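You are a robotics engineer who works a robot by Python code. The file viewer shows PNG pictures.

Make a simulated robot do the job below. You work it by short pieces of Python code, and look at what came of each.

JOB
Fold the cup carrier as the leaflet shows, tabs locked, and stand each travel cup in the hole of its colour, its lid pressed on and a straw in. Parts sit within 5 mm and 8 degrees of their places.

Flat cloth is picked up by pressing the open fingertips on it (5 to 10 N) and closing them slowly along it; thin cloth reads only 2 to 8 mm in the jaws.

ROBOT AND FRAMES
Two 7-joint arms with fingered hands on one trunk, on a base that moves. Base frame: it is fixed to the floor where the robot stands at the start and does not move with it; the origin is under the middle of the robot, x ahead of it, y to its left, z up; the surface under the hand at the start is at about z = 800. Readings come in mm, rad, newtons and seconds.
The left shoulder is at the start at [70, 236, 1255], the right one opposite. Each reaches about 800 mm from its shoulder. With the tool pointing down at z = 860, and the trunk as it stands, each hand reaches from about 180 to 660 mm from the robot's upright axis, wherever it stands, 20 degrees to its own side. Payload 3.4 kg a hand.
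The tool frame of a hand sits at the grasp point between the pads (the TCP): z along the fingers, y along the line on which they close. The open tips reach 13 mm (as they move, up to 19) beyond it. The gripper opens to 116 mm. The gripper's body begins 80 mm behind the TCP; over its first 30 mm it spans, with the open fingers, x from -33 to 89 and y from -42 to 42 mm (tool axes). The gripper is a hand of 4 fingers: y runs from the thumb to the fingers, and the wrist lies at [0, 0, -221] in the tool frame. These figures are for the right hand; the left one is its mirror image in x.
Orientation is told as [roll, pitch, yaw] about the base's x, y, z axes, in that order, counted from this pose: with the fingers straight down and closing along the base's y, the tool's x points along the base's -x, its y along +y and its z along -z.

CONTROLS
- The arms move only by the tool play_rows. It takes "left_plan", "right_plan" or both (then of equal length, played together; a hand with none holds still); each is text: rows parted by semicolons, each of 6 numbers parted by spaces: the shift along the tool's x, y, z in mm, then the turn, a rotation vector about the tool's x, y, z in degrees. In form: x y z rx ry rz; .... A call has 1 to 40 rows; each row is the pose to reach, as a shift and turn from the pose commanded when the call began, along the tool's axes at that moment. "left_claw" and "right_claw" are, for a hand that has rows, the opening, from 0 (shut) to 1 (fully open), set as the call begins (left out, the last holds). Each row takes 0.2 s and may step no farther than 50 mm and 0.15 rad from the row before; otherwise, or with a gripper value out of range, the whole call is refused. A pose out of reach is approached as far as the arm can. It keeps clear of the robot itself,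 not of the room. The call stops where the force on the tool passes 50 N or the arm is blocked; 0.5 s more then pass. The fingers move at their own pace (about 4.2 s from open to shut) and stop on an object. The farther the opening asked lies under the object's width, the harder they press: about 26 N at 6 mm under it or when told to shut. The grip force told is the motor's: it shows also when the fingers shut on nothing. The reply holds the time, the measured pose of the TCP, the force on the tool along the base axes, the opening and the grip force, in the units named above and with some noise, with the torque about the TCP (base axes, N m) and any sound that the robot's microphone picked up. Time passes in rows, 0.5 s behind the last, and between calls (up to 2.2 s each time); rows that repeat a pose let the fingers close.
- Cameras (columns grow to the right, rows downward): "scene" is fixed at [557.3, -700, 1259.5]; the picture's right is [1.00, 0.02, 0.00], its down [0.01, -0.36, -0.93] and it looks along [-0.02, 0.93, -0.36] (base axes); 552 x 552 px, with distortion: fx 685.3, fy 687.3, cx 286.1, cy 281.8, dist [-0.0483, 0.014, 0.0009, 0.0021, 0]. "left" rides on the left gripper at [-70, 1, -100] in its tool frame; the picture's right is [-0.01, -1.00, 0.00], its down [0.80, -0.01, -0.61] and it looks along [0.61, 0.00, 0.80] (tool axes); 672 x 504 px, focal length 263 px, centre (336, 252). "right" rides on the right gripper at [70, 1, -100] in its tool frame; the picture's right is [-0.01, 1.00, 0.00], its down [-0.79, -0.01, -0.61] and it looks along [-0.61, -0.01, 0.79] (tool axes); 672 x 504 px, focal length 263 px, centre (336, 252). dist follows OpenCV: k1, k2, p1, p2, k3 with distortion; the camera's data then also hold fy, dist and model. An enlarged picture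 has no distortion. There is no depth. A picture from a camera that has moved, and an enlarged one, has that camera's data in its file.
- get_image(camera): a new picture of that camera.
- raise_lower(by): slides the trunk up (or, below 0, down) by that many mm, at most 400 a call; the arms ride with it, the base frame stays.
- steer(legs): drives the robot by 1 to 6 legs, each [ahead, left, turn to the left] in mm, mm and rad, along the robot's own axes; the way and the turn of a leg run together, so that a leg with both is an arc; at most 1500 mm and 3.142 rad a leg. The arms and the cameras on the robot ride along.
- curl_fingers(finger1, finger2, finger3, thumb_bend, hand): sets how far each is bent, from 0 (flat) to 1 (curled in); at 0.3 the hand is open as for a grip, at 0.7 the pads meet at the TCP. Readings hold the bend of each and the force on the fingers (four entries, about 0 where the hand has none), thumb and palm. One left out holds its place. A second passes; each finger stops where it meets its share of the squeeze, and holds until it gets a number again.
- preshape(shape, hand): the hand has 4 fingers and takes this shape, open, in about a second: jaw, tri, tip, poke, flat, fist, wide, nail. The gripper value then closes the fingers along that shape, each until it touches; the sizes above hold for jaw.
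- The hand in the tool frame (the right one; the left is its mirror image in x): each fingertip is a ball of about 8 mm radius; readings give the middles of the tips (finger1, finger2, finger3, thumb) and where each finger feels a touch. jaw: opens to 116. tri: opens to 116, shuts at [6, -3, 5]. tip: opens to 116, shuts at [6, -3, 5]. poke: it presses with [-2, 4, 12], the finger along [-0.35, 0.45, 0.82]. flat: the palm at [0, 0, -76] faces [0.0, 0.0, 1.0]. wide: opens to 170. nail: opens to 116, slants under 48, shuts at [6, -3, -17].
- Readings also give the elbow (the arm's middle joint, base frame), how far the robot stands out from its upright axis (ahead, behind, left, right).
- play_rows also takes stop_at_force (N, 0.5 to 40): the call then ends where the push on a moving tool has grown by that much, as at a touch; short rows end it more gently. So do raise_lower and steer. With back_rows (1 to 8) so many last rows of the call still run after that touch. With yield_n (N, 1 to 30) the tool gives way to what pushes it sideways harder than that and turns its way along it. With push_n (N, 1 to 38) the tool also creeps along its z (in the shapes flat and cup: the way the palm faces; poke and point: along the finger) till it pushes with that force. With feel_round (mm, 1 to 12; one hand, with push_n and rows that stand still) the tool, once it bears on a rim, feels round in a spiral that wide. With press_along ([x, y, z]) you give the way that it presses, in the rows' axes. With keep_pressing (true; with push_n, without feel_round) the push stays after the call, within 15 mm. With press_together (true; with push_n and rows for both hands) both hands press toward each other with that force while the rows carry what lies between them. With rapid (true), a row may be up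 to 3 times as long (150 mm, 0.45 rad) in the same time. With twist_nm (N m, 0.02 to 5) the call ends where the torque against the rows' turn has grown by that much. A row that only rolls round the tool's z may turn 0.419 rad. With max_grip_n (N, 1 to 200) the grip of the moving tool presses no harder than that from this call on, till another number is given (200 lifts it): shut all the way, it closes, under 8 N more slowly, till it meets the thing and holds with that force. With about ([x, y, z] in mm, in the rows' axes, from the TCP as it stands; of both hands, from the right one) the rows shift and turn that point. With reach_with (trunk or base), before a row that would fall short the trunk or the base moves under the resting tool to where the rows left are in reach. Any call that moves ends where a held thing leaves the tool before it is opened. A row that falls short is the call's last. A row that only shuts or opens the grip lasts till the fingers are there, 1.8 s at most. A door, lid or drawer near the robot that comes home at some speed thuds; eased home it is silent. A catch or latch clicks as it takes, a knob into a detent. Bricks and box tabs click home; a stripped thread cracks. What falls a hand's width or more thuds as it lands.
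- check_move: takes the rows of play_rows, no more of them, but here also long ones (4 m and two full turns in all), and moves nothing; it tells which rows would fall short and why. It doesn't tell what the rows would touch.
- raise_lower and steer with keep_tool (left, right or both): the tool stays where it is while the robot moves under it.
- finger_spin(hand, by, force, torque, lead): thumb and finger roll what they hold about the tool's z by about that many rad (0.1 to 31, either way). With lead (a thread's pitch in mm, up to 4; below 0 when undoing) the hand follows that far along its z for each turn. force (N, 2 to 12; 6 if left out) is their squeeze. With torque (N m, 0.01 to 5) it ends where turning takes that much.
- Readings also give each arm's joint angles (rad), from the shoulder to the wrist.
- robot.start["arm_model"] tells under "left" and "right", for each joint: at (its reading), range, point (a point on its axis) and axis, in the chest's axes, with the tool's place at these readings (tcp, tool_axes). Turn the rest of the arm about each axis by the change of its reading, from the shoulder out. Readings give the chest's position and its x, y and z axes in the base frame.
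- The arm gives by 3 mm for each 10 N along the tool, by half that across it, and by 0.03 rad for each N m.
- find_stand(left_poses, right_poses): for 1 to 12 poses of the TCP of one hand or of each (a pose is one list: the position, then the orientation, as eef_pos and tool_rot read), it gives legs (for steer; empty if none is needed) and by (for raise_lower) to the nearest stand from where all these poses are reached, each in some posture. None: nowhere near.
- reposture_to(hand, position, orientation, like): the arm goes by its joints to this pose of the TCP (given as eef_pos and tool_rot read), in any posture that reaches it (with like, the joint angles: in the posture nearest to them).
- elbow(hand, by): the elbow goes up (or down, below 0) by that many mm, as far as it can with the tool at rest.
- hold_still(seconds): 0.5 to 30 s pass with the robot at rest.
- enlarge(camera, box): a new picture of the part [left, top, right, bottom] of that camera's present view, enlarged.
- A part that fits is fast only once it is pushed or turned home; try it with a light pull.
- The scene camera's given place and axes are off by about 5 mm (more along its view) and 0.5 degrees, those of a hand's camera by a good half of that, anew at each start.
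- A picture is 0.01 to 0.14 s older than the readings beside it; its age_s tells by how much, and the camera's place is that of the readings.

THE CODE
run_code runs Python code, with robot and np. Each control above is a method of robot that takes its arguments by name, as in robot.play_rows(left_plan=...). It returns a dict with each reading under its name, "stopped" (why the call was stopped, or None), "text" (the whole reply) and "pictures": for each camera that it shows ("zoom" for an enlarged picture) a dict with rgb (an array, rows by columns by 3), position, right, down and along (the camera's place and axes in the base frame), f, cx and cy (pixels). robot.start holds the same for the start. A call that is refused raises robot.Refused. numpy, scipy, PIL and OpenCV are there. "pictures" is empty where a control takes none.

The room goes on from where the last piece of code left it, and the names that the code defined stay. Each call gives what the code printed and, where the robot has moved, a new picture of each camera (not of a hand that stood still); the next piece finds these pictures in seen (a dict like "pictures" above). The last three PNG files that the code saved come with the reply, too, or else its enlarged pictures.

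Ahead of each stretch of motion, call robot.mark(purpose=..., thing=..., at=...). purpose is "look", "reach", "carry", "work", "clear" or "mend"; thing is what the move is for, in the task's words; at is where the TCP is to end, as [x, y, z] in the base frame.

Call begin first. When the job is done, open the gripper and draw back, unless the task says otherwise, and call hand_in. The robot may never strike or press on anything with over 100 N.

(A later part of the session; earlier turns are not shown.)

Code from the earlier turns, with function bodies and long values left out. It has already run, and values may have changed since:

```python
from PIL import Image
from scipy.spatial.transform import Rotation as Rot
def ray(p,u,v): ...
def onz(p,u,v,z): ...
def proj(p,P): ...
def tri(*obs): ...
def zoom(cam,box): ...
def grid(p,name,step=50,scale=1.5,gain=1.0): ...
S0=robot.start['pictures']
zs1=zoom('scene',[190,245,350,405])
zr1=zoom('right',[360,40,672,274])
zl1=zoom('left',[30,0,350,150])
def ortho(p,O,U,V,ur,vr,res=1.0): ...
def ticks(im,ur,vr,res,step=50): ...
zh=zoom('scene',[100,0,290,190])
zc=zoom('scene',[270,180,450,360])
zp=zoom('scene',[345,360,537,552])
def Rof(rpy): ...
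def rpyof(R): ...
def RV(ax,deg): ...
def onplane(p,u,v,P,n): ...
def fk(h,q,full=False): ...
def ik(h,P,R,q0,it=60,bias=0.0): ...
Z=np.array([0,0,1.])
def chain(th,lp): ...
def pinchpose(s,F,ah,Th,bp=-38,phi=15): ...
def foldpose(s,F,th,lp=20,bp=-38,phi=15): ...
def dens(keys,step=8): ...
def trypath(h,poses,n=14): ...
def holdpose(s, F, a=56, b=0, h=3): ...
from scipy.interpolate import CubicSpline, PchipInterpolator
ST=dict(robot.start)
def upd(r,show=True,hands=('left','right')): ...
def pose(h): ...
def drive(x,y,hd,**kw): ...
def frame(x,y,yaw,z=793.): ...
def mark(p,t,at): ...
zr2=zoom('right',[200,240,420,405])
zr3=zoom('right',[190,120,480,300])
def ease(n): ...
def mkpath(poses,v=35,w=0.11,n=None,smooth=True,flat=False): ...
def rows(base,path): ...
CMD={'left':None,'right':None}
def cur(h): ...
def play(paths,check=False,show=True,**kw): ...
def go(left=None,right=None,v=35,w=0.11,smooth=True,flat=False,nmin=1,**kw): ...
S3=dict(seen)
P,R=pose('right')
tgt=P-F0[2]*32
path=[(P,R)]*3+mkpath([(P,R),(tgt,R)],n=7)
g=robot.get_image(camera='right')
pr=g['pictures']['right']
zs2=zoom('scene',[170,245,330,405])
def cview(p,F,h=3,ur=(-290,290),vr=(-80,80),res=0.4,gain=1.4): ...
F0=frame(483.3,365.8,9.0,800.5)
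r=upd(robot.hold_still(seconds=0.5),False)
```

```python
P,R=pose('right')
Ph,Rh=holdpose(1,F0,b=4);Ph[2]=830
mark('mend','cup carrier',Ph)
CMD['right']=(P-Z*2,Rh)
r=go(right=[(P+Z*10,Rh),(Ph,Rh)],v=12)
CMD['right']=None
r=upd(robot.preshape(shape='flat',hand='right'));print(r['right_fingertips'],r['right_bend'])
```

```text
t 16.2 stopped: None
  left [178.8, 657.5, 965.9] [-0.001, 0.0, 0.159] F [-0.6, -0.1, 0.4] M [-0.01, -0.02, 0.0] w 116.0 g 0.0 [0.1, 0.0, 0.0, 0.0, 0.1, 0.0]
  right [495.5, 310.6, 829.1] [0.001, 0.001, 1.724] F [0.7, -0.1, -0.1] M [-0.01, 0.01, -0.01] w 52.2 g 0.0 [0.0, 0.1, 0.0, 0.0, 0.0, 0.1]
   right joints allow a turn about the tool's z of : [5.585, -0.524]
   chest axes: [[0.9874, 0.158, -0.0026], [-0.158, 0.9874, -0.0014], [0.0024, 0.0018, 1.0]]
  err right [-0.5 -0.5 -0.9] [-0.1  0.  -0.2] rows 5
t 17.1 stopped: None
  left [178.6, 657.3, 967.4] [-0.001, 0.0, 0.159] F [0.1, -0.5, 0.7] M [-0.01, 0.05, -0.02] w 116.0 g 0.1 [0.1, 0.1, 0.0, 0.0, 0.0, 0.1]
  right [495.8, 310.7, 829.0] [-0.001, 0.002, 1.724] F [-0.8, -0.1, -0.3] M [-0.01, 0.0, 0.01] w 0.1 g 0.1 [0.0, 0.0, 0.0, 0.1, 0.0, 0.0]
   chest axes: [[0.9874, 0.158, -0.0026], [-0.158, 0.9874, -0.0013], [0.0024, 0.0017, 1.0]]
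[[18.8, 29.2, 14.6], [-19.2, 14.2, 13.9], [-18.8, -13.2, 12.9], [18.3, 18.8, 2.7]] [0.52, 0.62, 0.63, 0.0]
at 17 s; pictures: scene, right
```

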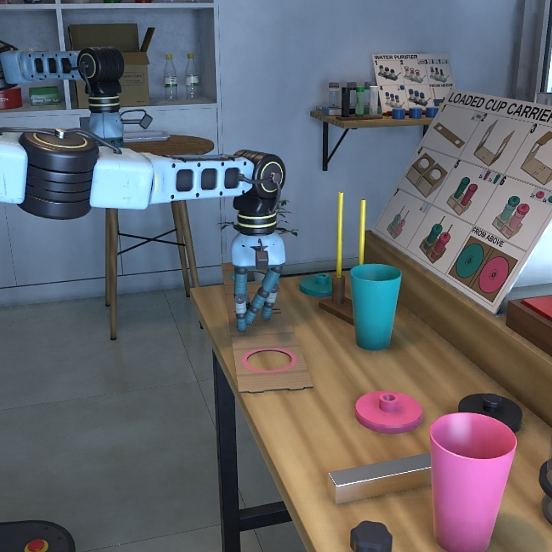

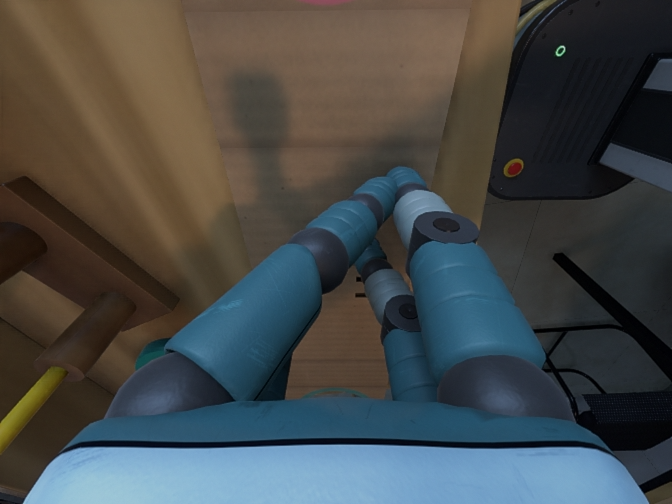

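```python
S4=dict(seen)
P,R=pose('right')
R2=R@RV([1,0,0],-1.2)
tgt=P-F0[2]*37
mark('work','cup carrier',tgt-Z*3)
path=[(P,R2)]*5+mkpath([(P,R2),(tgt,R2)],n=9)
r=play({'right':path},push_n=8,keep_pressing=True)
print(r['right_fingertips'],r['right_bend'])
```

```text
t 20.5 stopped: None
  left [178.1, 657.2, 967.4] [-0.001, 0.0, 0.159] F [0.4, 0.4, -0.4] M [0.0, -0.01, -0.02] w 116.0 g 0.0 [0.0, 0.0, 0.0, 0.0, 0.0, 0.1]
  right [462.0, 305.3, 823.8] [0.006, -0.004, 1.721] F [2.2, -1.0, 9.3] M [0.17, -0.15, -0.05] w 0.1 g 0.1 [0.0, 0.0, 8.2, 0.1, 0.0, 0.1]
   right_still pressing with : 8
   right_touch : [None, None, [-16.5, -18.0, 21.9], None]
   right joints allow a turn about the tool's z of : [5.411, -0.698]
   chest axes: [[0.9875, 0.1579, -0.0017], [-0.1579, 0.9875, -0.0012], [0.0015, 0.0014, 1.0]]
  err right [ 2.7  0.4 -5.2] [ 0.5 -0.7 -0.2] rows 14
[[18.9, 28.4, 14.0], [-18.9, 10.0, 13.6], [-18.6, -13.3, 13.7], [20.2, 17.9, -0.8]] [0.53, 0.63, 0.61, 0.7]
at 21 s; pictures: scene, right
```

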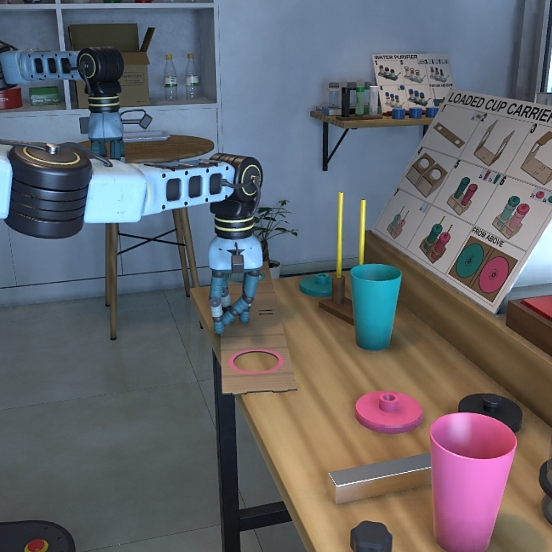

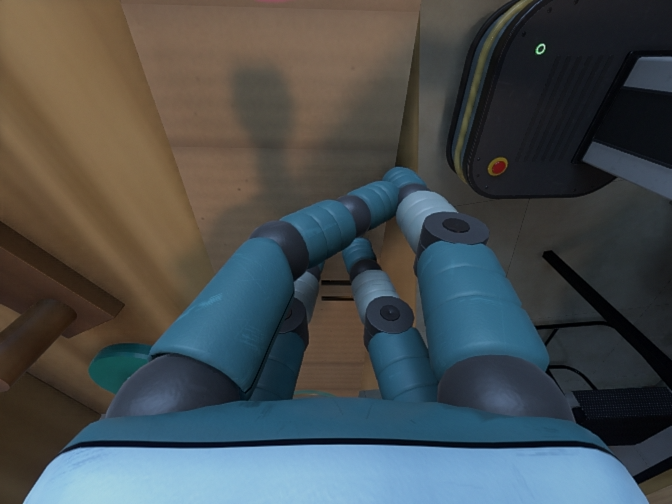

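```python
from scipy.optimize import least_squares
from scipy import ndimage as ndi
S5=dict(seen)
def slotpx(p,F,h=3,win=6.5,off=(0,0)):
    out={}
    for sa in (-1,1):
        for sb in (-1,1):
            a0,b0=sa*7.3+off[0],sb*27+off[1]
            im=ortho(p,F[0]+Z*h,F[1],F[2],(a0-win,a0+win),(b0-17,b0+17),0.2).astype(float).sum(2)
            bg=np.percentile(im,75);lo=np.percentile(im,10);m=im<(bg*0.6+lo*0.4)
            l,n=ndi.label(m);k=np.argmax(ndi.sum(m,l,range(1,n+1)))+1
            y,x=ndi.center_of_mass(l==k);a=a0-win+x*.2;b=b0-17+y*.2
            out[(sa,sb)]=(proj(p,F[0]+Z*h+F[1]*a+F[2]*b)[0],round(a,1),round(b,1),round((l==k).sum()*.04))
    return out
def ringpx(p,F,a0,b0,col,h=3):
    im=ortho(p,F[0]+Z*h,F[1],F[2],(a0-55,a0+55),(b0-50,b0+50),0.25).astype(float)
    s=im.sum(2)+1
    f=(im[...,2]-im[...,1])/s if col=='pink' else (im[...,1]-im[...,0])/s
    m=f>(0.02 if col=='pink' else 0.09)
    y,x=np.nonzero(m);a=a0-55+x*.25;b=b0-50+y*.25
    r=least_squares(lambda c:np.hypot(a-c[0],b-c[1])-c[2],[a0,b0,36],loss='soft_l1',f_scale=4).x
    return proj(p,F[0]+Z*h+F[1]*r[0]+F[2]*r[1])[0],r
OBS=[]
for nm,cam,p,off in [('zr1','right',zr1,(0,0)),('zr3','right',zr3,(0,0)),('zs1','scene',zs1,(-13,-1)),('S3','right',S3['right'],(-3.5,3))]:
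    o=slotpx(p,F0,off=off);print(nm,{k:v[1:] for k,v in o.items()})
    for k,v in o.items():
        if 85<v[3]<170: OBS.append((cam,p,('slot',k),v[0],1.0))
for nm,cam,p,a0,col in [('zr1','right',zr1,-175,'pink'),('zr3','right',zr3,175,'teal'),('zs1','scene',zs1,-185,'pink'),('zs1','scene',zs1,162,'teal')]:
    px,r_=ringpx(p,F0,a0,0,col);print(nm,col,r_);OBS.append((cam,p,('ring',col),px,1.0))
zs3=zoom('scene',[180,245,340,405])
zrf=zoom('right',[236,140,476,320])
```

```text
zr1 {(-1, -1): (np.float64(-7.6), np.float64(-26.7), 107), (-1, 1): (np.float64(-7.7), np.float64(27.0), 107), (1, -1): (np.float64(6.9), np.float64(-26.8), 107), (1, 1): (np.float64(6.9), np.float64(27.1), 107)}
zr3 {(-1, -1): (np.float64(-7.7), np.float64(-27.0), 116), (-1, 1): (np.float64(-7.8), np.float64(26.9), 113), (1, -1): (np.float64(6.8), np.float64(-27.1), 113), (1, 1): (np.float64(6.8), np.float64(26.8), 113)}
zs1 {(-1, -1): (np.float64(-20.8), np.float64(-27.5), 106), (-1, 1): (np.float64(-20.4), np.float64(26.1), 106), (1, -1): (np.float64(-6.3), np.float64(-27.5), 106), (1, 1): (np.float64(-6.0), np.float64(26.3), 105)}
S3 {(-1, -1): (np.float64(-11.3), np.float64(-23.9), 105), (-1, 1): (np.float64(-11.7), np.float64(35.6), 178), (1, -1): (np.float64(3.3), np.float64(-23.8), 101), (1, 1): (np.float64(3.3), np.float64(29.8), 104)}
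zr1 pink [-176.1   -0.    36.1]
zr3 teal [175.   -0.3  36. ]
zs1 pink [-187.7   -0.6   35.9]
zs1 teal [161.1  -0.4  35.6]
at 21 s; pictures: 038_zoom.png, 039_zoom.png
```

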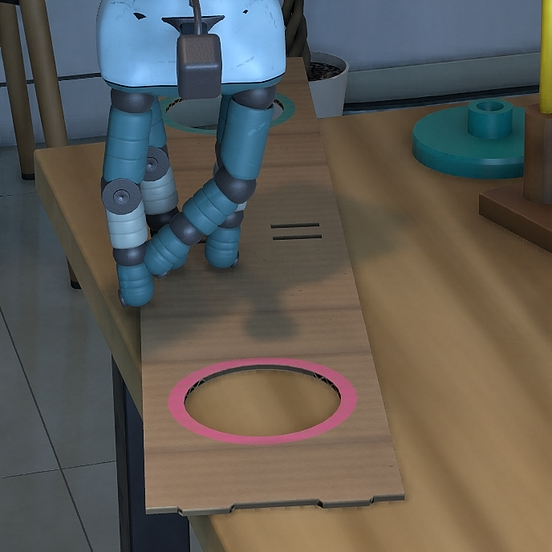

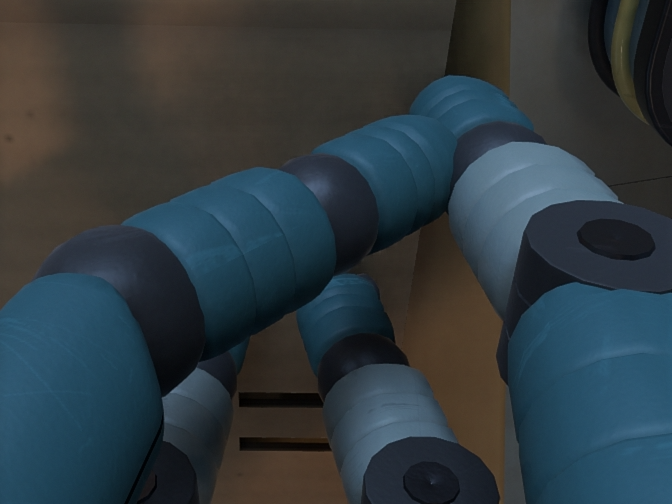

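```python
def add(name,*obs,w=0.6):
    for cam,p,u,v in obs: OBS.append((cam,p,name,np.array([u,v],float),w))
add(('c','pn'),('scene',zs1,160,508),('right',zr1,37,149))
add(('c','pf'),('scene',zs1,414,489),('right',zr1,47,283))
add(('c','tn'),('scene',zs1,97,64),('left',zl1,119,143))
add('tablecorner',('scene',zs1,1,149),('left',zl1,385,222),('right',zr3,514,69),w=0.3)
add('straw1',('scene',zc,217,41),('right',zr2,338,441),('right',zr1,543,481),w=0.4)
add('straw2',('scene',zc,286,61),('right',zr2,225,469),w=0.4)
add('tlid',('scene',zc,159,293),('right',zr1,497,319),('right',zr2,524,124),w=0.4)
add('plid',('scene',zp,125,104),('right',S0['right'],345,224),w=0.6)
add('holder',('scene',zc,150,372),('right',zr2,374,81),('right',zr1,380,307),w=0.4)
KNOWN=[]
def tipw(st,h,i): return np.array(st[h+'_eef_pos'])+Rof(st[h+'_tool_rot'])@np.array(st[h+'_fingertips'][i])
KNOWN+=[('scene',zs3,tipw(ST,'right',0),(136,292),0.4),('scene',zs3,tipw(ST,'right',2),(222,253),0.4)]
KNOWN+=[('scene',zh,tipw(robot.start,'right',3),(257,387),0.3),('scene',zh,tipw(robot.start,'right',2),(368,387),0.3),('scene',zh,tipw(robot.start,'right',0),(307,337),0.3),
 ('scene',zh,tipw(robot.start,'left',2),(92,498),0.3),('scene',zh,tipw(robot.start,'left',3),(166,498),0.3)]
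for k in KNOWN: print(proj(k[1],k[2])[0],k[3])
CAL={c:np.zeros(6) for c in('scene','right','left')}
def fix(p,cam,c=None):
    c=CAL[cam] if c is None else c
    M=np.stack([p['right'],p['down'],p['along']],1)
    M2=M@Rot.from_rotvec(np.radians(c[3:])).as_matrix()
    q=dict(p);q['position']=p['position']+M@c[:3];q['right'],q['down'],q['along']=M2.T
    return q
def bundle(show=True):
    global CAL,PTS
    names=sorted({o[2] for o in OBS},key=str);cams=list(CAL)
    X0=[]
    for n in names:
        ob=[(o[1],*o[3]) for o in OBS if o[2]==n]
        X0.append(tri(*ob)[0] if len(ob)>1 else onz(*ob[0],803))
    def res(x):
        C_={c:x[6*i:6*i+6] for i,c in enumerate(cams)};X=dict(zip(names,x[18:].reshape(-1,3)));r=[]
        for cam,p,n,uv,w in OBS+[(c,p,X_,uv,w) for c,p,X_,uv,w in KNOWN]:
            P=n if isinstance(n,np.ndarray) else X[n]
            q=fix(p,cam,C_[cam]);d=(P-q['position'])@q['along']
            sig=np.hypot(0.5/w,(0.5 if cam!='scene' else 0.1)*p['f']/d)
            r+=list((proj(q,P)[0]-uv)/sig)
        for c in cams:
            s=np.array([4,4,6,.4,.4,.4])*(1 if c=='scene' else .55);r+=list(C_[c]/s)
        for n in names:
            if isinstance(n,tuple): r.append((X[n][2]-802.6)/1.0)
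        return np.array(r)
    o=least_squares(res,np.r_[np.zeros(18),np.ravel(X0)],loss='soft_l1',f_scale=2)
    CAL={c:o.x[6*i:6*i+6] for i,c in enumerate(cams)};PTS=dict(zip(names,o.x[18:].reshape(-1,3)))
    with np.printoptions(precision=2): print(CAL,'rms',np.sqrt(np.mean(o.fun**2)),np.abs(o.fun).max())
    if show:
        for n in names: print(n,PTS[n])
bundle()
Cc=np.mean([PTS[('slot',k)] for k in [(1,1),(1,-1),(-1,1),(-1,-1)]],0);d=PTS[('ring','teal')]-PTS[('ring','pink')]
F0=frame(Cc[0],Cc[1],np.degrees(np.arctan2(-d[0],d[1])),800.0);print(F0,np.linalg.norm(d))
Image.fromarray(np.vstack([cview(fix(p,c),F0,h=2.6,vr=(-100,70)) for p,c in ((zr1,'right'),(zs1,'scene'),(zs3,'scene'),(S5['right'],'right'))])).save('a.png')
```

```text
[142.5 279.2] (136, 292)
[227.2 241.4] (222, 253)
[270.7 374.4] (257, 387)
[381.6 378.9] (368, 387)
[318.4 329.7] (307, 337)
[ 99.1 491.5] (92, 498)
[174.8 491.1] (166, 498)
{'scene': array([ 4.95, -4.48,  6.84,  0.  , -0.14,  0.13]), 'right': array([-0.01,  2.47,  1.98,  0.02,  0.03, -0.02]), 'left': array([-0.24, -3.28, -4.46,  0.22, -0.08,  0.1 ])} rms 0.4980063322478974 1.7767200240581325
('c', 'pf') [576.7 117.4 802.2]
('c', 'pn') [478.7 101.1 802.2]
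('c', 'tn') [396.4 615.1 802.4]
('ring', 'pink') [514.  192.3 803.3]
('ring', 'teal') [458.7 539.5 803. ]
('slot', (-1, -1)) [460.9 354.5 803. ]
('slot', (-1, 1)) [514.  362.9 803.1]
('slot', (1, -1)) [458.5 368.9 803. ]
('slot', (1, 1)) [511.9 377.4 803. ]
holder [595.8 396.1 810.9]
plid [673.3  52.6 826.3]
straw1 [ 628.1  393.3 1001.5]
straw2 [ 660.5  347.2 1001.8]
tablecorner [359.4 483.6 799.9]
tlid [602.6 485.4 825.2]
(array([486.3, 365.9, 800. ]), array([-0.2,  1. ,  0. ]), array([1. , 0.2, 0. ])) 351.6147283492243
at 21 s; pictures: a.png
```

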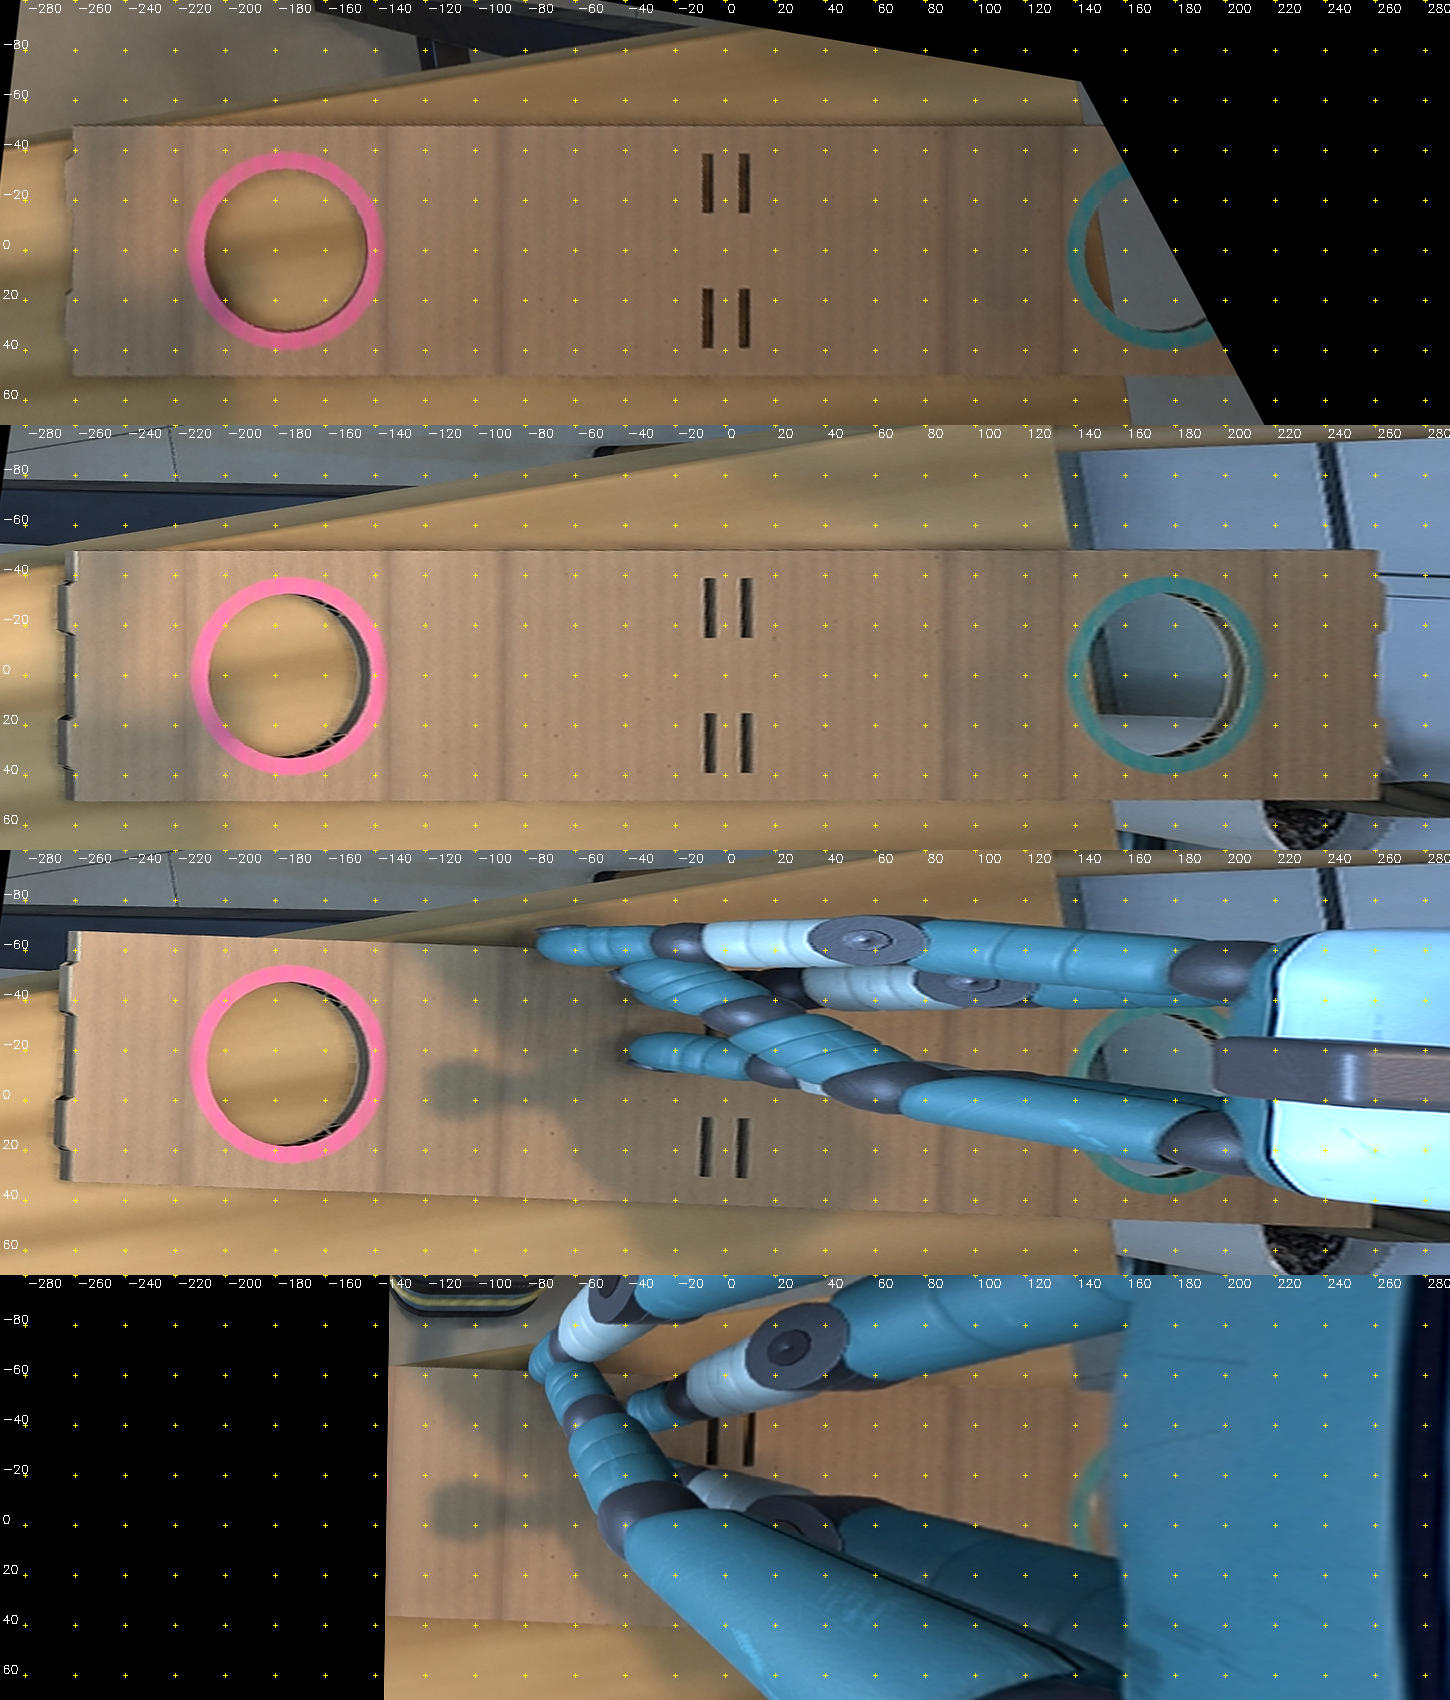

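```python
L0,L1,L2,L3=89.,45.7,81.7,44.6
ZT=800.2
def chain(th,lp):
    t=np.radians(np.cumsum(th))
    p1=np.array([L0,1.25]);p2=p1+L1*np.array([np.cos(t[0]),np.sin(t[0])]);p3=p2+L2*np.array([np.cos(t[1]),np.sin(t[1])])
    return p1,p2,p3,p3+lp*np.array([np.cos(t[2]),np.sin(t[2])]),np.degrees(t[2])
TIPZ=1.0
def pinchpose(s,F,ah,Th,bp=-38,phi=15):
    Cc,A_,B_=F;T=np.radians(Th)
    u=s*A_*np.cos(T)+Z*np.sin(T);f=np.radians(phi)
    z=B_*np.cos(f)-u*np.sin(f);x=s*(u*np.cos(f)+B_*np.sin(f));y=np.cross(z,x)
    R=np.stack([x,y,z],1)
    Q=Cc+s*A_*ah[0]+Z*ah[1]+B_*bp
    return Q-R@np.array([s*19,0,TIPZ]),R
def loc(F,P): return np.array([(P-F[0])@F[1],(P-F[0])@F[2],(P-F[0])@Z])
def wld(F,a,b,h): return F[0]+a*F[1]+b*F[2]+h*Z
def yawof(F): return np.degrees(np.arctan2(F[2][1],F[2][0]))
def fitframe(pairs,Fg):
    o=least_squares(lambda x:np.concatenate([(wld(frame(*x,ZT),*m,0)-P)[:2] for m,P in pairs]),[Fg[0][0],Fg[0][1],yawof(Fg)])
    print('frame',np.round(o.x,2).tolist(),'res',o.fun);return frame(*o.x,ZT)
p=fix(zs3,'scene')
px,rp=ringpx(p,F0,-175,-14,'pink',2.8)
pairs=[((-175.8,0),wld(F0,rp[0],rp[1],0)),((-261,-50),onz(p,146,507,802.8)),((-261,50),onz(p,404,494,802.8)),((7.25,27),onz(p,295,226,802.8)),((-7.25,27),onz(p,297.5,237.5,802.8)),((261,50),onz(p,303,57,802.8))]
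F1=fitframe(pairs,F0)
def chest():
    M=np.array(ST['chest axes']).T;return np.array(ST['chest position'],float),M
def tochest(P,R):
    c,M=chest();return M.T@(P-c),M.T@R
def fkw(h,q):
    c,M=chest();P,T,pts,_=fk(h,q,True);return c+M@P,M@T,c+pts@M.T
Pg,Rg=foldpose(1,F1,(0,0,0))
Ppre=Pg-Rg[:,2]*50
q,e=ik('left',*tochest(Ppre,Rg),[-0.25,0.45,-0.27,1.6,0.16,0.38,0.2]);print(np.round(q,2).tolist(),e)
q0=np.array(ST['left_joint angles'])
for t in np.linspace(0,1,8):
    P,T,pts=fkw('left',q0+(q-q0)*t);print(P,P+T@[-89,0,-100],P+T@[0,70,10],P+T@[0,-70,10],pts[3])
qpre=q
```

```text
frame [478.55, 364.16, 6.87] res [ 0.1 -0.9 -0.2 -1.3  0.1 -0.8  0.1  0.6 -0.1  0.3 -0.   2. ]
[-0.33, 0.47, -0.19, 1.71, 0.18, 0.29, 0.19] 3.061668787476079e-05
[175.8 655.  967.5] [ 263.7  669.  1067.5] [164.9 724.1 957.4] [186.8 585.8 957.6] [ -97.1  790.9 1177.6]
[194.8 564.  951.9] [ 279.6  636.3 1026.1] [170.2 618.3 913.7] [219.1 500.8 972.2] [ -78.1  792.2 1132.9]
[219.3 493.2 968.4] [287.9 606.7 987.1] [177.5 518.1 917.2] [ 261.6  452.4 1007.7] [ -68.3  784.5 1085.6]
[256.8 459.2 997.1] [289.6 579.9 949.4] [201.  449.4 954.9] [ 315.8  449.9 1034.9] [ -68.1  767.8 1038.7]
[ 304.8  466.4 1010.8] [285.7 555.9 913.1] [246.2 429.  998.3] [ 371.3  485.6 1025.5] [-77.1 742.8 995.4]
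[350.3 504.7 985.9] [277.4 535.4 877.9] [ 304.5  458.  1012.8] [409.3 537.5 964.6] [-94.  710.3 958.4]
[374.  552.2 912.9] [265.3 519.7 841.9] [354.4 519.2 972.2] [411.4 577.2 858.3] [-117.   671.4  930.1]
[359.4 582.8 801.4] [247.8 508.8 801.4] [369.3 581.3 871.4] [369.3 581.3 731.4] [-143.6  627.5  912. ]
at 21 s; pictures: none, as the robot has not moved
```

```python
def repost(h,P,R,like):
    r=upd(robot.reposture_to(hand=h,position=[float(x) for x in P],orientation=[float(x) for x in rpyof(R)],like=[float(x) for x in like]))
    CMD[h]=None if r['stopped'] else (P,R)
    Pm,Rm=pose(h);print('err',Pm-P,np.degrees(Rot.from_matrix(Rm@R.T).as_rotvec()),r[h+'_joint angles']);return r
print(np.round(rpyof(Rg),3).tolist())
mark('reach','cup carrier',Pg)
r=repost('left',Ppre,Rg,qpre)
print(fkw('left',r['left_joint angles'])[:2],Rg)
r=upd(robot.curl_fingers(hand='left',finger1=0.05,thumb_bend=0.05,finger2=0.58,finger3=0.58));print(r['left_fingertips'],r['left_bend'])
```

```text
[1.571, 0.0, -1.713]
t 22.8 stopped: None
  left [360.3, 582.9, 800.2] [1.573, 0.0, -1.715] F [-0.2, -0.8, -0.9] M [0.0, 0.0, -0.02] w 116.1 g 0.0 [0.1, 0.0, 0.0, 0.0, 0.1, 0.1]
  right [459.2, 304.5, 823.1] [0.017, -0.005, 1.724] F [0.0, -0.5, 8.5] M [0.12, 0.17, 0.01] w 0.1 g 0.1 [0.0, 7.5, 0.9, 0.0, 0.0, 0.0]
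   right_still pressing with : 8
   right_touch : [None, [-16.7, 14.9, 21.5], [-15.7, -10.7, 20.8], None]
   chest axes: [[0.9874, 0.158, -0.0011], [-0.158, 0.9874, -0.0007], [0.001, 0.0009, 1.0]]
err [ 1.   0.2 -1.2] [-0.  -0.1 -0.1] [-0.342, 0.463, -0.182, 1.717, 0.15, 0.291, 0.215]
(array([357.5, 581.6, 801.9]), array([[ 0.1, -0. ,  1. ],
       [ 1. , -0. , -0.1],
       [ 0. ,  1. ,  0. ]])) [[ 0.1 -0.   1. ]
 [ 1.   0.  -0.1]
 [ 0.   1.   0. ]]
t 24.3 stopped: None
  left [360.2, 583.4, 800.1] [1.567, -0.001, -1.711] F [-0.4, -0.2, 0.0] M [-0.02, 0.0, 0.05] w 162.0 g 0.0 [0.1, 0.0, 0.1, 0.1, 0.0, 0.0]
  right [459.0, 304.5, 823.1] [0.011, -0.004, 1.724] F [-2.3, -1.3, 8.6] M [0.13, -0.03, 0.03] w 0.1 g 0.1 [0.0, 0.4, 7.9, 0.0, 0.1, 0.0]
   left_mean force : [-0.16, 0.14, -0.14]
   right_mean force : [-1.33, -0.42, 8.38]
   right_still pressing with : 8
   right_touch : [None, [-14.5, 14.0, 21.9], [-17.3, -12.1, 21.4], None]
   chest axes: [[0.9874, 0.158, -0.0008], [-0.158, 0.9874, -0.0007], [0.0007, 0.0008, 1.0]]
[[-19.2, 88.2, -8.1], [18.4, 33.5, 7.7], [19.2, -35.4, 8.0], [-19.0, -88.3, -8.2]] [0.03, 0.52, 0.51, 0.01]
at 24 s; pictures: scene, left
```

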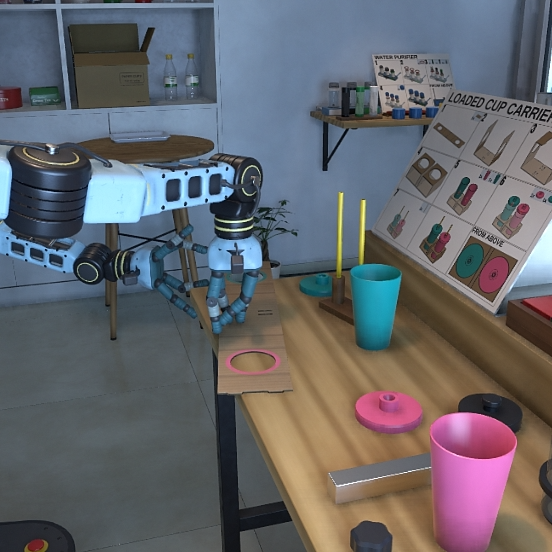

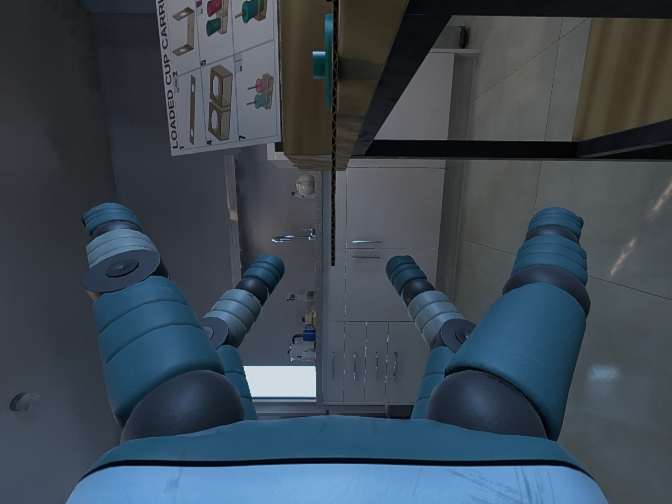

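```python
S6=dict(seen)
zs4=zoom('scene',[180,245,340,405])
zs5=zoom('scene',[110,200,290,380])
pl=robot.get_image(camera='left')['pictures']['left']
pr=robot.get_image(camera='right')['pictures']['right']
Image.fromarray(np.vstack([cview(fix(p,c),F1,h=2.6,vr=(-90,70)) for p,c in ((S6['scene'],'scene'),(zs4,'scene'),(pr,'right'))])).save('a.png')
Image.fromarray(zs5['rgb']).save('b.png');Image.fromarray(np.hstack([pl['rgb'],pr['rgb']])).save('c.png')
```

```text
at 24 s; pictures: a.png, b.png, c.png
```

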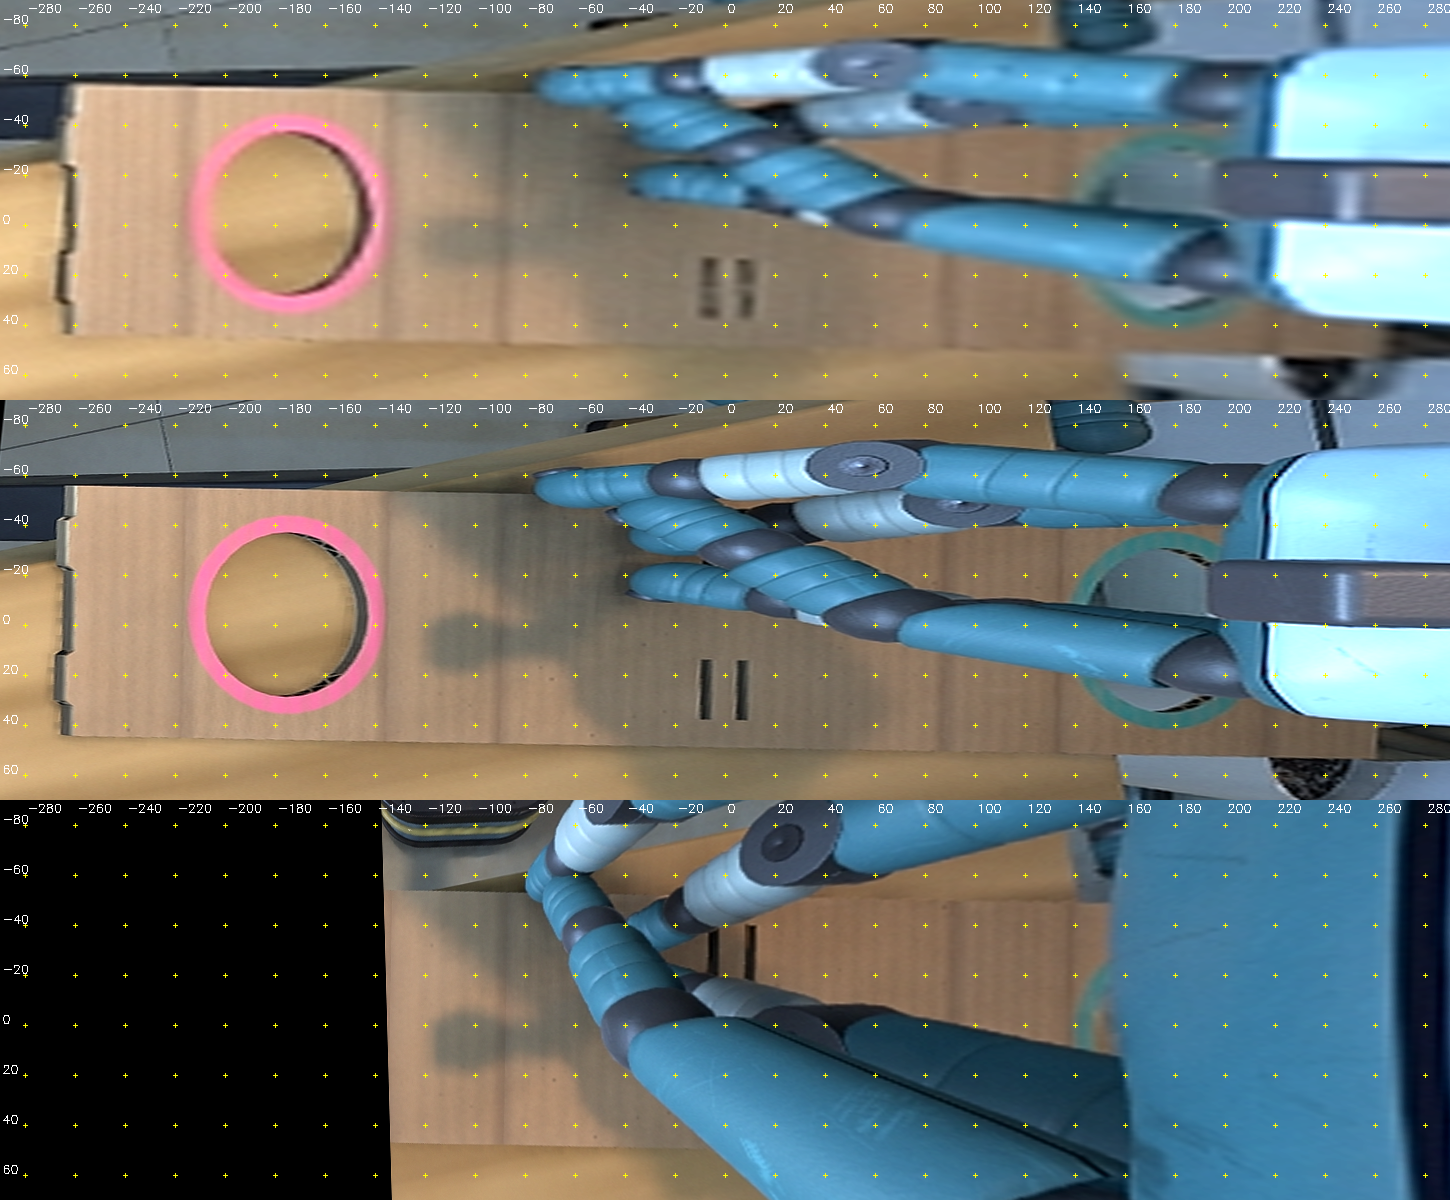

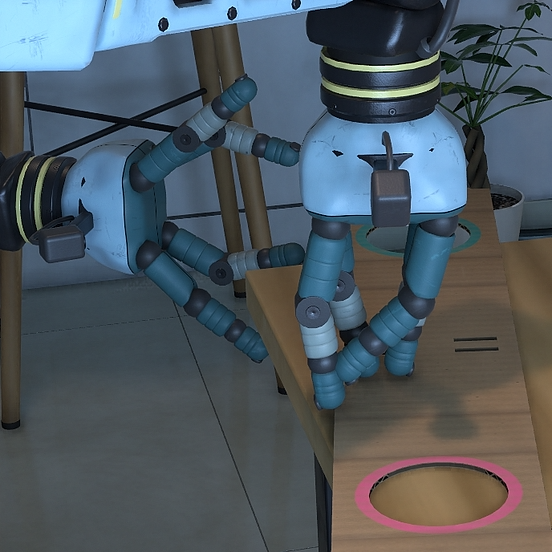

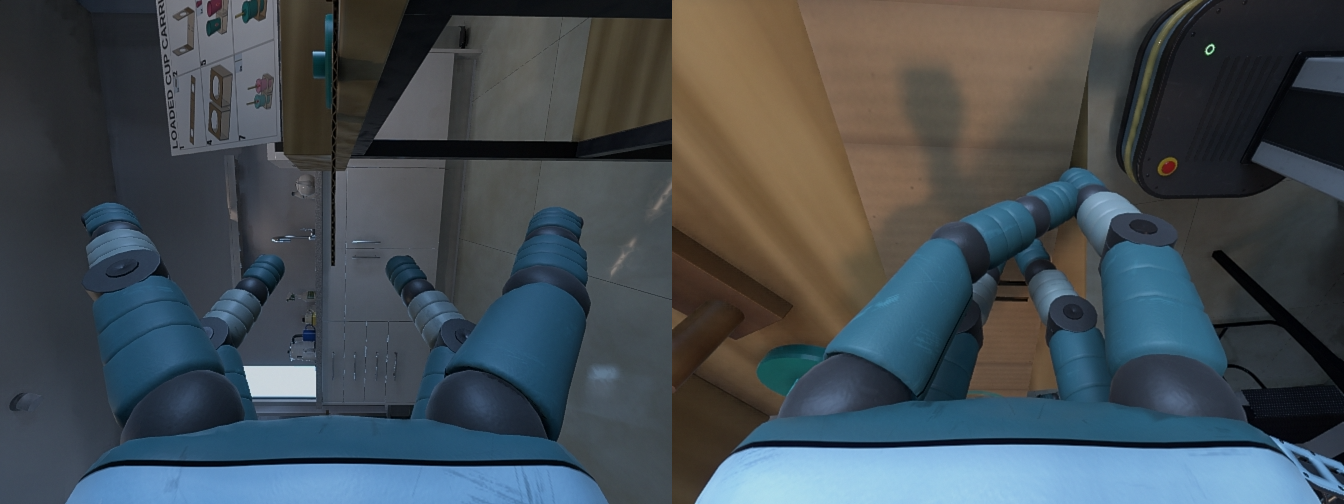

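```python
c=wld(F1,0,-1.6,0);F1=frame(c[0],c[1],yawof(F1)-0.9,ZT)
print(loc(F1,onplane(fix(pl,'left'),334,265,wld(F1,0,-50,0),F1[2])),loc(F1,onplane(pl,334,265,wld(F1,0,-50,0),F1[2])))
TIPZ=5.0
G=dict(lp=20,bp=-39,phi=17)
Pg,Rg=foldpose(1,F1,(0,0,0),**G)
mark('reach','cup carrier',Pg)
r=go(left=[(Pg,Rg)],v=10)
print(r['left_fingertips'],r['left_bend'],r['right_fingertips'])
zl2=zoom('left',[216,150,456,330])
keys=np.array([(0,0,0),(20,25,5),(100,28,10),(92,30,100),(90,90,90)],float)
play({'left':[foldpose(1,F1,t,**G) for t in dens(keys,8.3)[1:]]},check=True)
```

```text
[261.1 -50.    1.2] [265.2 -50.    0.7]
t 26.3 stopped: None
  left [404.3, 578.9, 800.7] [1.572, -0.002, -1.765] F [-0.5, -0.7, 0.1] M [-0.01, 0.01, -0.04] w 163.5 g 0.1 [0.0, 0.0, 0.0, 0.0, 0.1, 0.0]
  right [458.7, 304.6, 823.2] [0.013, -0.004, 1.725] F [-0.9, -0.9, 9.2] M [0.16, -0.05, 0.02] w 0.1 g 0.0 [0.0, 0.7, 8.3, 0.0, 0.0, 0.1]
   right_still pressing with : 8
   right_touch : [None, [-16.0, 15.2, 22.3], [-17.3, -16.8, 21.6], None]
   left joints allow a turn about the tool's z of : [4.189, -3.491]
   chest axes: [[0.9874, 0.158, -0.0011], [-0.158, 0.9874, -0.0007], [0.0009, 0.0009, 1.0]]
  err left [-0.7  1.6 -0.8] [-0.1 -0.  -0.1] rows 5
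[[-19.2, 91.0, -9.6], [19.7, 26.9, 5.2], [19.0, -27.1, 4.7], [-19.0, -88.3, -8.2]] [0.01, 0.57, 0.57, 0.01] [[18.4, 31.1, 14.3], [-18.7, 9.9, 12.5], [-18.6, -12.5, 12.9], [18.4, 20.9, -1.9]]
every row is in reach
left fingertips at the last pose, as now bent (base frame): [[403.0, 455.0, 859.0], [435.0, 394.0, 827.0], [440.0, 340.0, 827.0], [423.0, 277.0, 860.0]]
at 26 s; pictures: scene, left, 048_zoom.png
```

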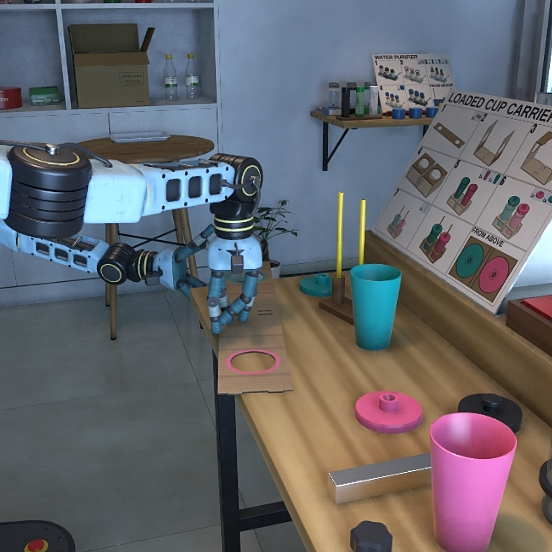

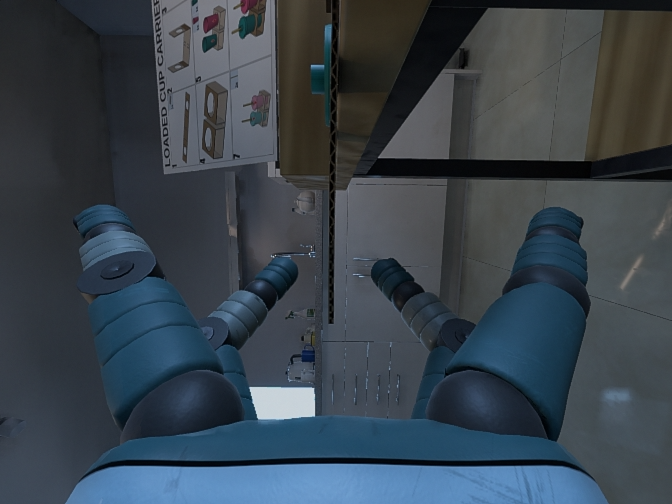

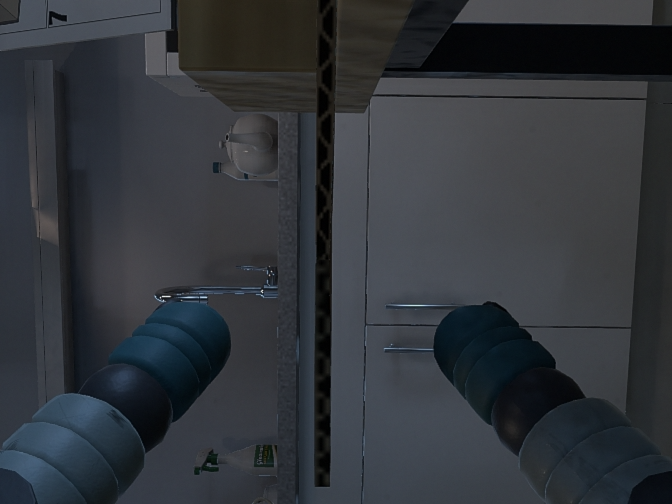

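```python
X,e=tri((fix(pl,'left'),333.5,265),(fix(zl2,'left'),322,487));print(loc(F1,X),e,loc(F1,onplane(fix(zl2,'left'),322,487,wld(F1,0,-50,0),F1[2])))
mark('reach','cup carrier',Pg)
r=upd(robot.curl_fingers(hand='left',finger2=0.75,finger3=0.75));print(r['left_fingertips'],r['left_bend'])
def tips(h,F): return np.array([loc(F,tipw(ST,h,i)) for i in range(4)])
print(tips('left',F1))
```

```text
[255.9 -60.6   1.7] [0.1, 0.1] [263.4 -50.    2. ]
t 28.6 stopped: None
  left [404.2, 578.8, 801.0] [1.573, -0.002, -1.764] F [-1.0, 3.1, -0.6] M [0.0, 0.03, 0.05] w 163.5 g 6.8 [0.1, 6.5, 6.5, 0.1, 0.0, 0.0]
  right [459.0, 304.7, 823.6] [0.012, -0.003, 1.723] F [-0.6, -3.2, 8.4] M [0.13, -0.05, 0.01] w 0.1 g 0.1 [0.1, 0.0, 8.2, 0.0, 0.1, 0.1]
   left_mean force : [-0.41, 0.58, 0.16]
   left_touch : [None, [18.5, 1.1, 2.2], [18.6, -0.8, 2.8], None]
   right_mean force : [-1.07, -1.08, 8.34]
   right_still pressing with : 8
   right_touch : [None, None, [-18.7, -16.3, 22.0], None]
   chest axes: [[0.9874, 0.1581, -0.0012], [-0.1581, 0.9874, -0.001], [0.001, 0.0012, 1.0]]
[[-19.2, 91.0, -9.6], [19.0, 8.1, 3.1], [18.8, -6.6, 2.5], [-19.0, -88.3, -8.2]] [0.01, 0.71, 0.71, 0.01]
[[205.9 -64.9  91.8]
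 [238.5 -41.5   8.9]
 [238.5 -42.1  -5.8]
 [205.2 -63.3 -87.5]]
at 29 s; pictures: scene
```

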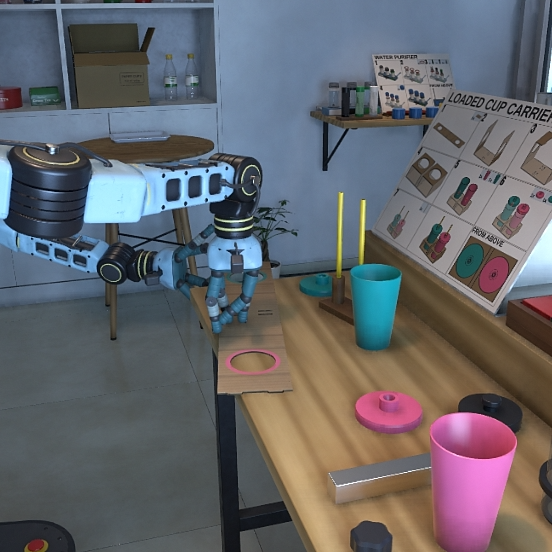

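```python
c=wld(F1,1.0,0,0);F1=frame(c[0],c[1],yawof(F1),ZT)
TIPZ=2.8;G=dict(lp=20,bp=-41.3,phi=17)
def thpath(keys,step=7.0):
    keys=np.array(keys,float);d=np.diff(keys,axis=0)
    s=np.r_[0,np.cumsum(np.maximum(np.abs(d.sum(1)),np.abs(d).max(1)))]
    f=PchipInterpolator(s,keys);N=max(2,int(np.ceil(s[-1]/step)))
    while True:
        t=f(ease(N)*s[-1])
        if np.abs(np.diff(np.r_[keys[0].sum(),t.sum(1)])).max()<8.3: return t
        N+=1
path=[foldpose(1,F1,t,**G) for t in thpath([(0,0,0),(12,24,4),(55,30,8)])]
mark('work','cup carrier',path[-1][0])
r=play({'left':path})
print(r['left_fingertips']);print(tips('left',F1))
zs=zoom('scene',[150,180,330,360])
```

```text
t 32.1 stopped: None
  left [414.0, 480.5, 923.4] [-0.176, 1.267, 3.077] F [-0.8, 1.1, 1.4] M [-0.01, 0.0, 0.02] w 163.6 g 6.6 [0.0, 6.2, 7.0, 0.0, 0.0, 0.0]
  right [459.5, 304.6, 823.4] [0.01, -0.003, 1.723] F [0.9, -1.6, 7.5] M [0.14, -0.12, -0.02] w 0.1 g 0.0 [0.0, 0.0, 7.5, 0.0, 0.1, 0.0]
   left_touch : [None, [17.8, 1.2, 2.8], [19.4, -1.0, 3.3], None]
   right_still pressing with : 8
   right_touch : [None, None, [-17.6, -15.7, 21.4], None]
   left joints allow a turn about the tool's z of : [3.84, -1.92]
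   chest axes: [[0.9874, 0.158, -0.0017], [-0.158, 0.9874, -0.0005], [0.0016, 0.0008, 1.0]]
  err left [-0.9 -0.8  0.5] [-0.   0.2 -0. ] rows 14
[[-19.2, 91.0, -9.6], [19.0, 7.1, 2.8], [18.8, -6.6, 2.5], [-19.0, -88.3, -8.2]]
[[ 31.4 -65.4 102.9]
 [113.4 -42.2 140.1]
 [127.1 -42.5 140.7]
 [210.5 -63.9 112.1]]
at 32 s; pictures: scene, left, 054_zoom.png
```

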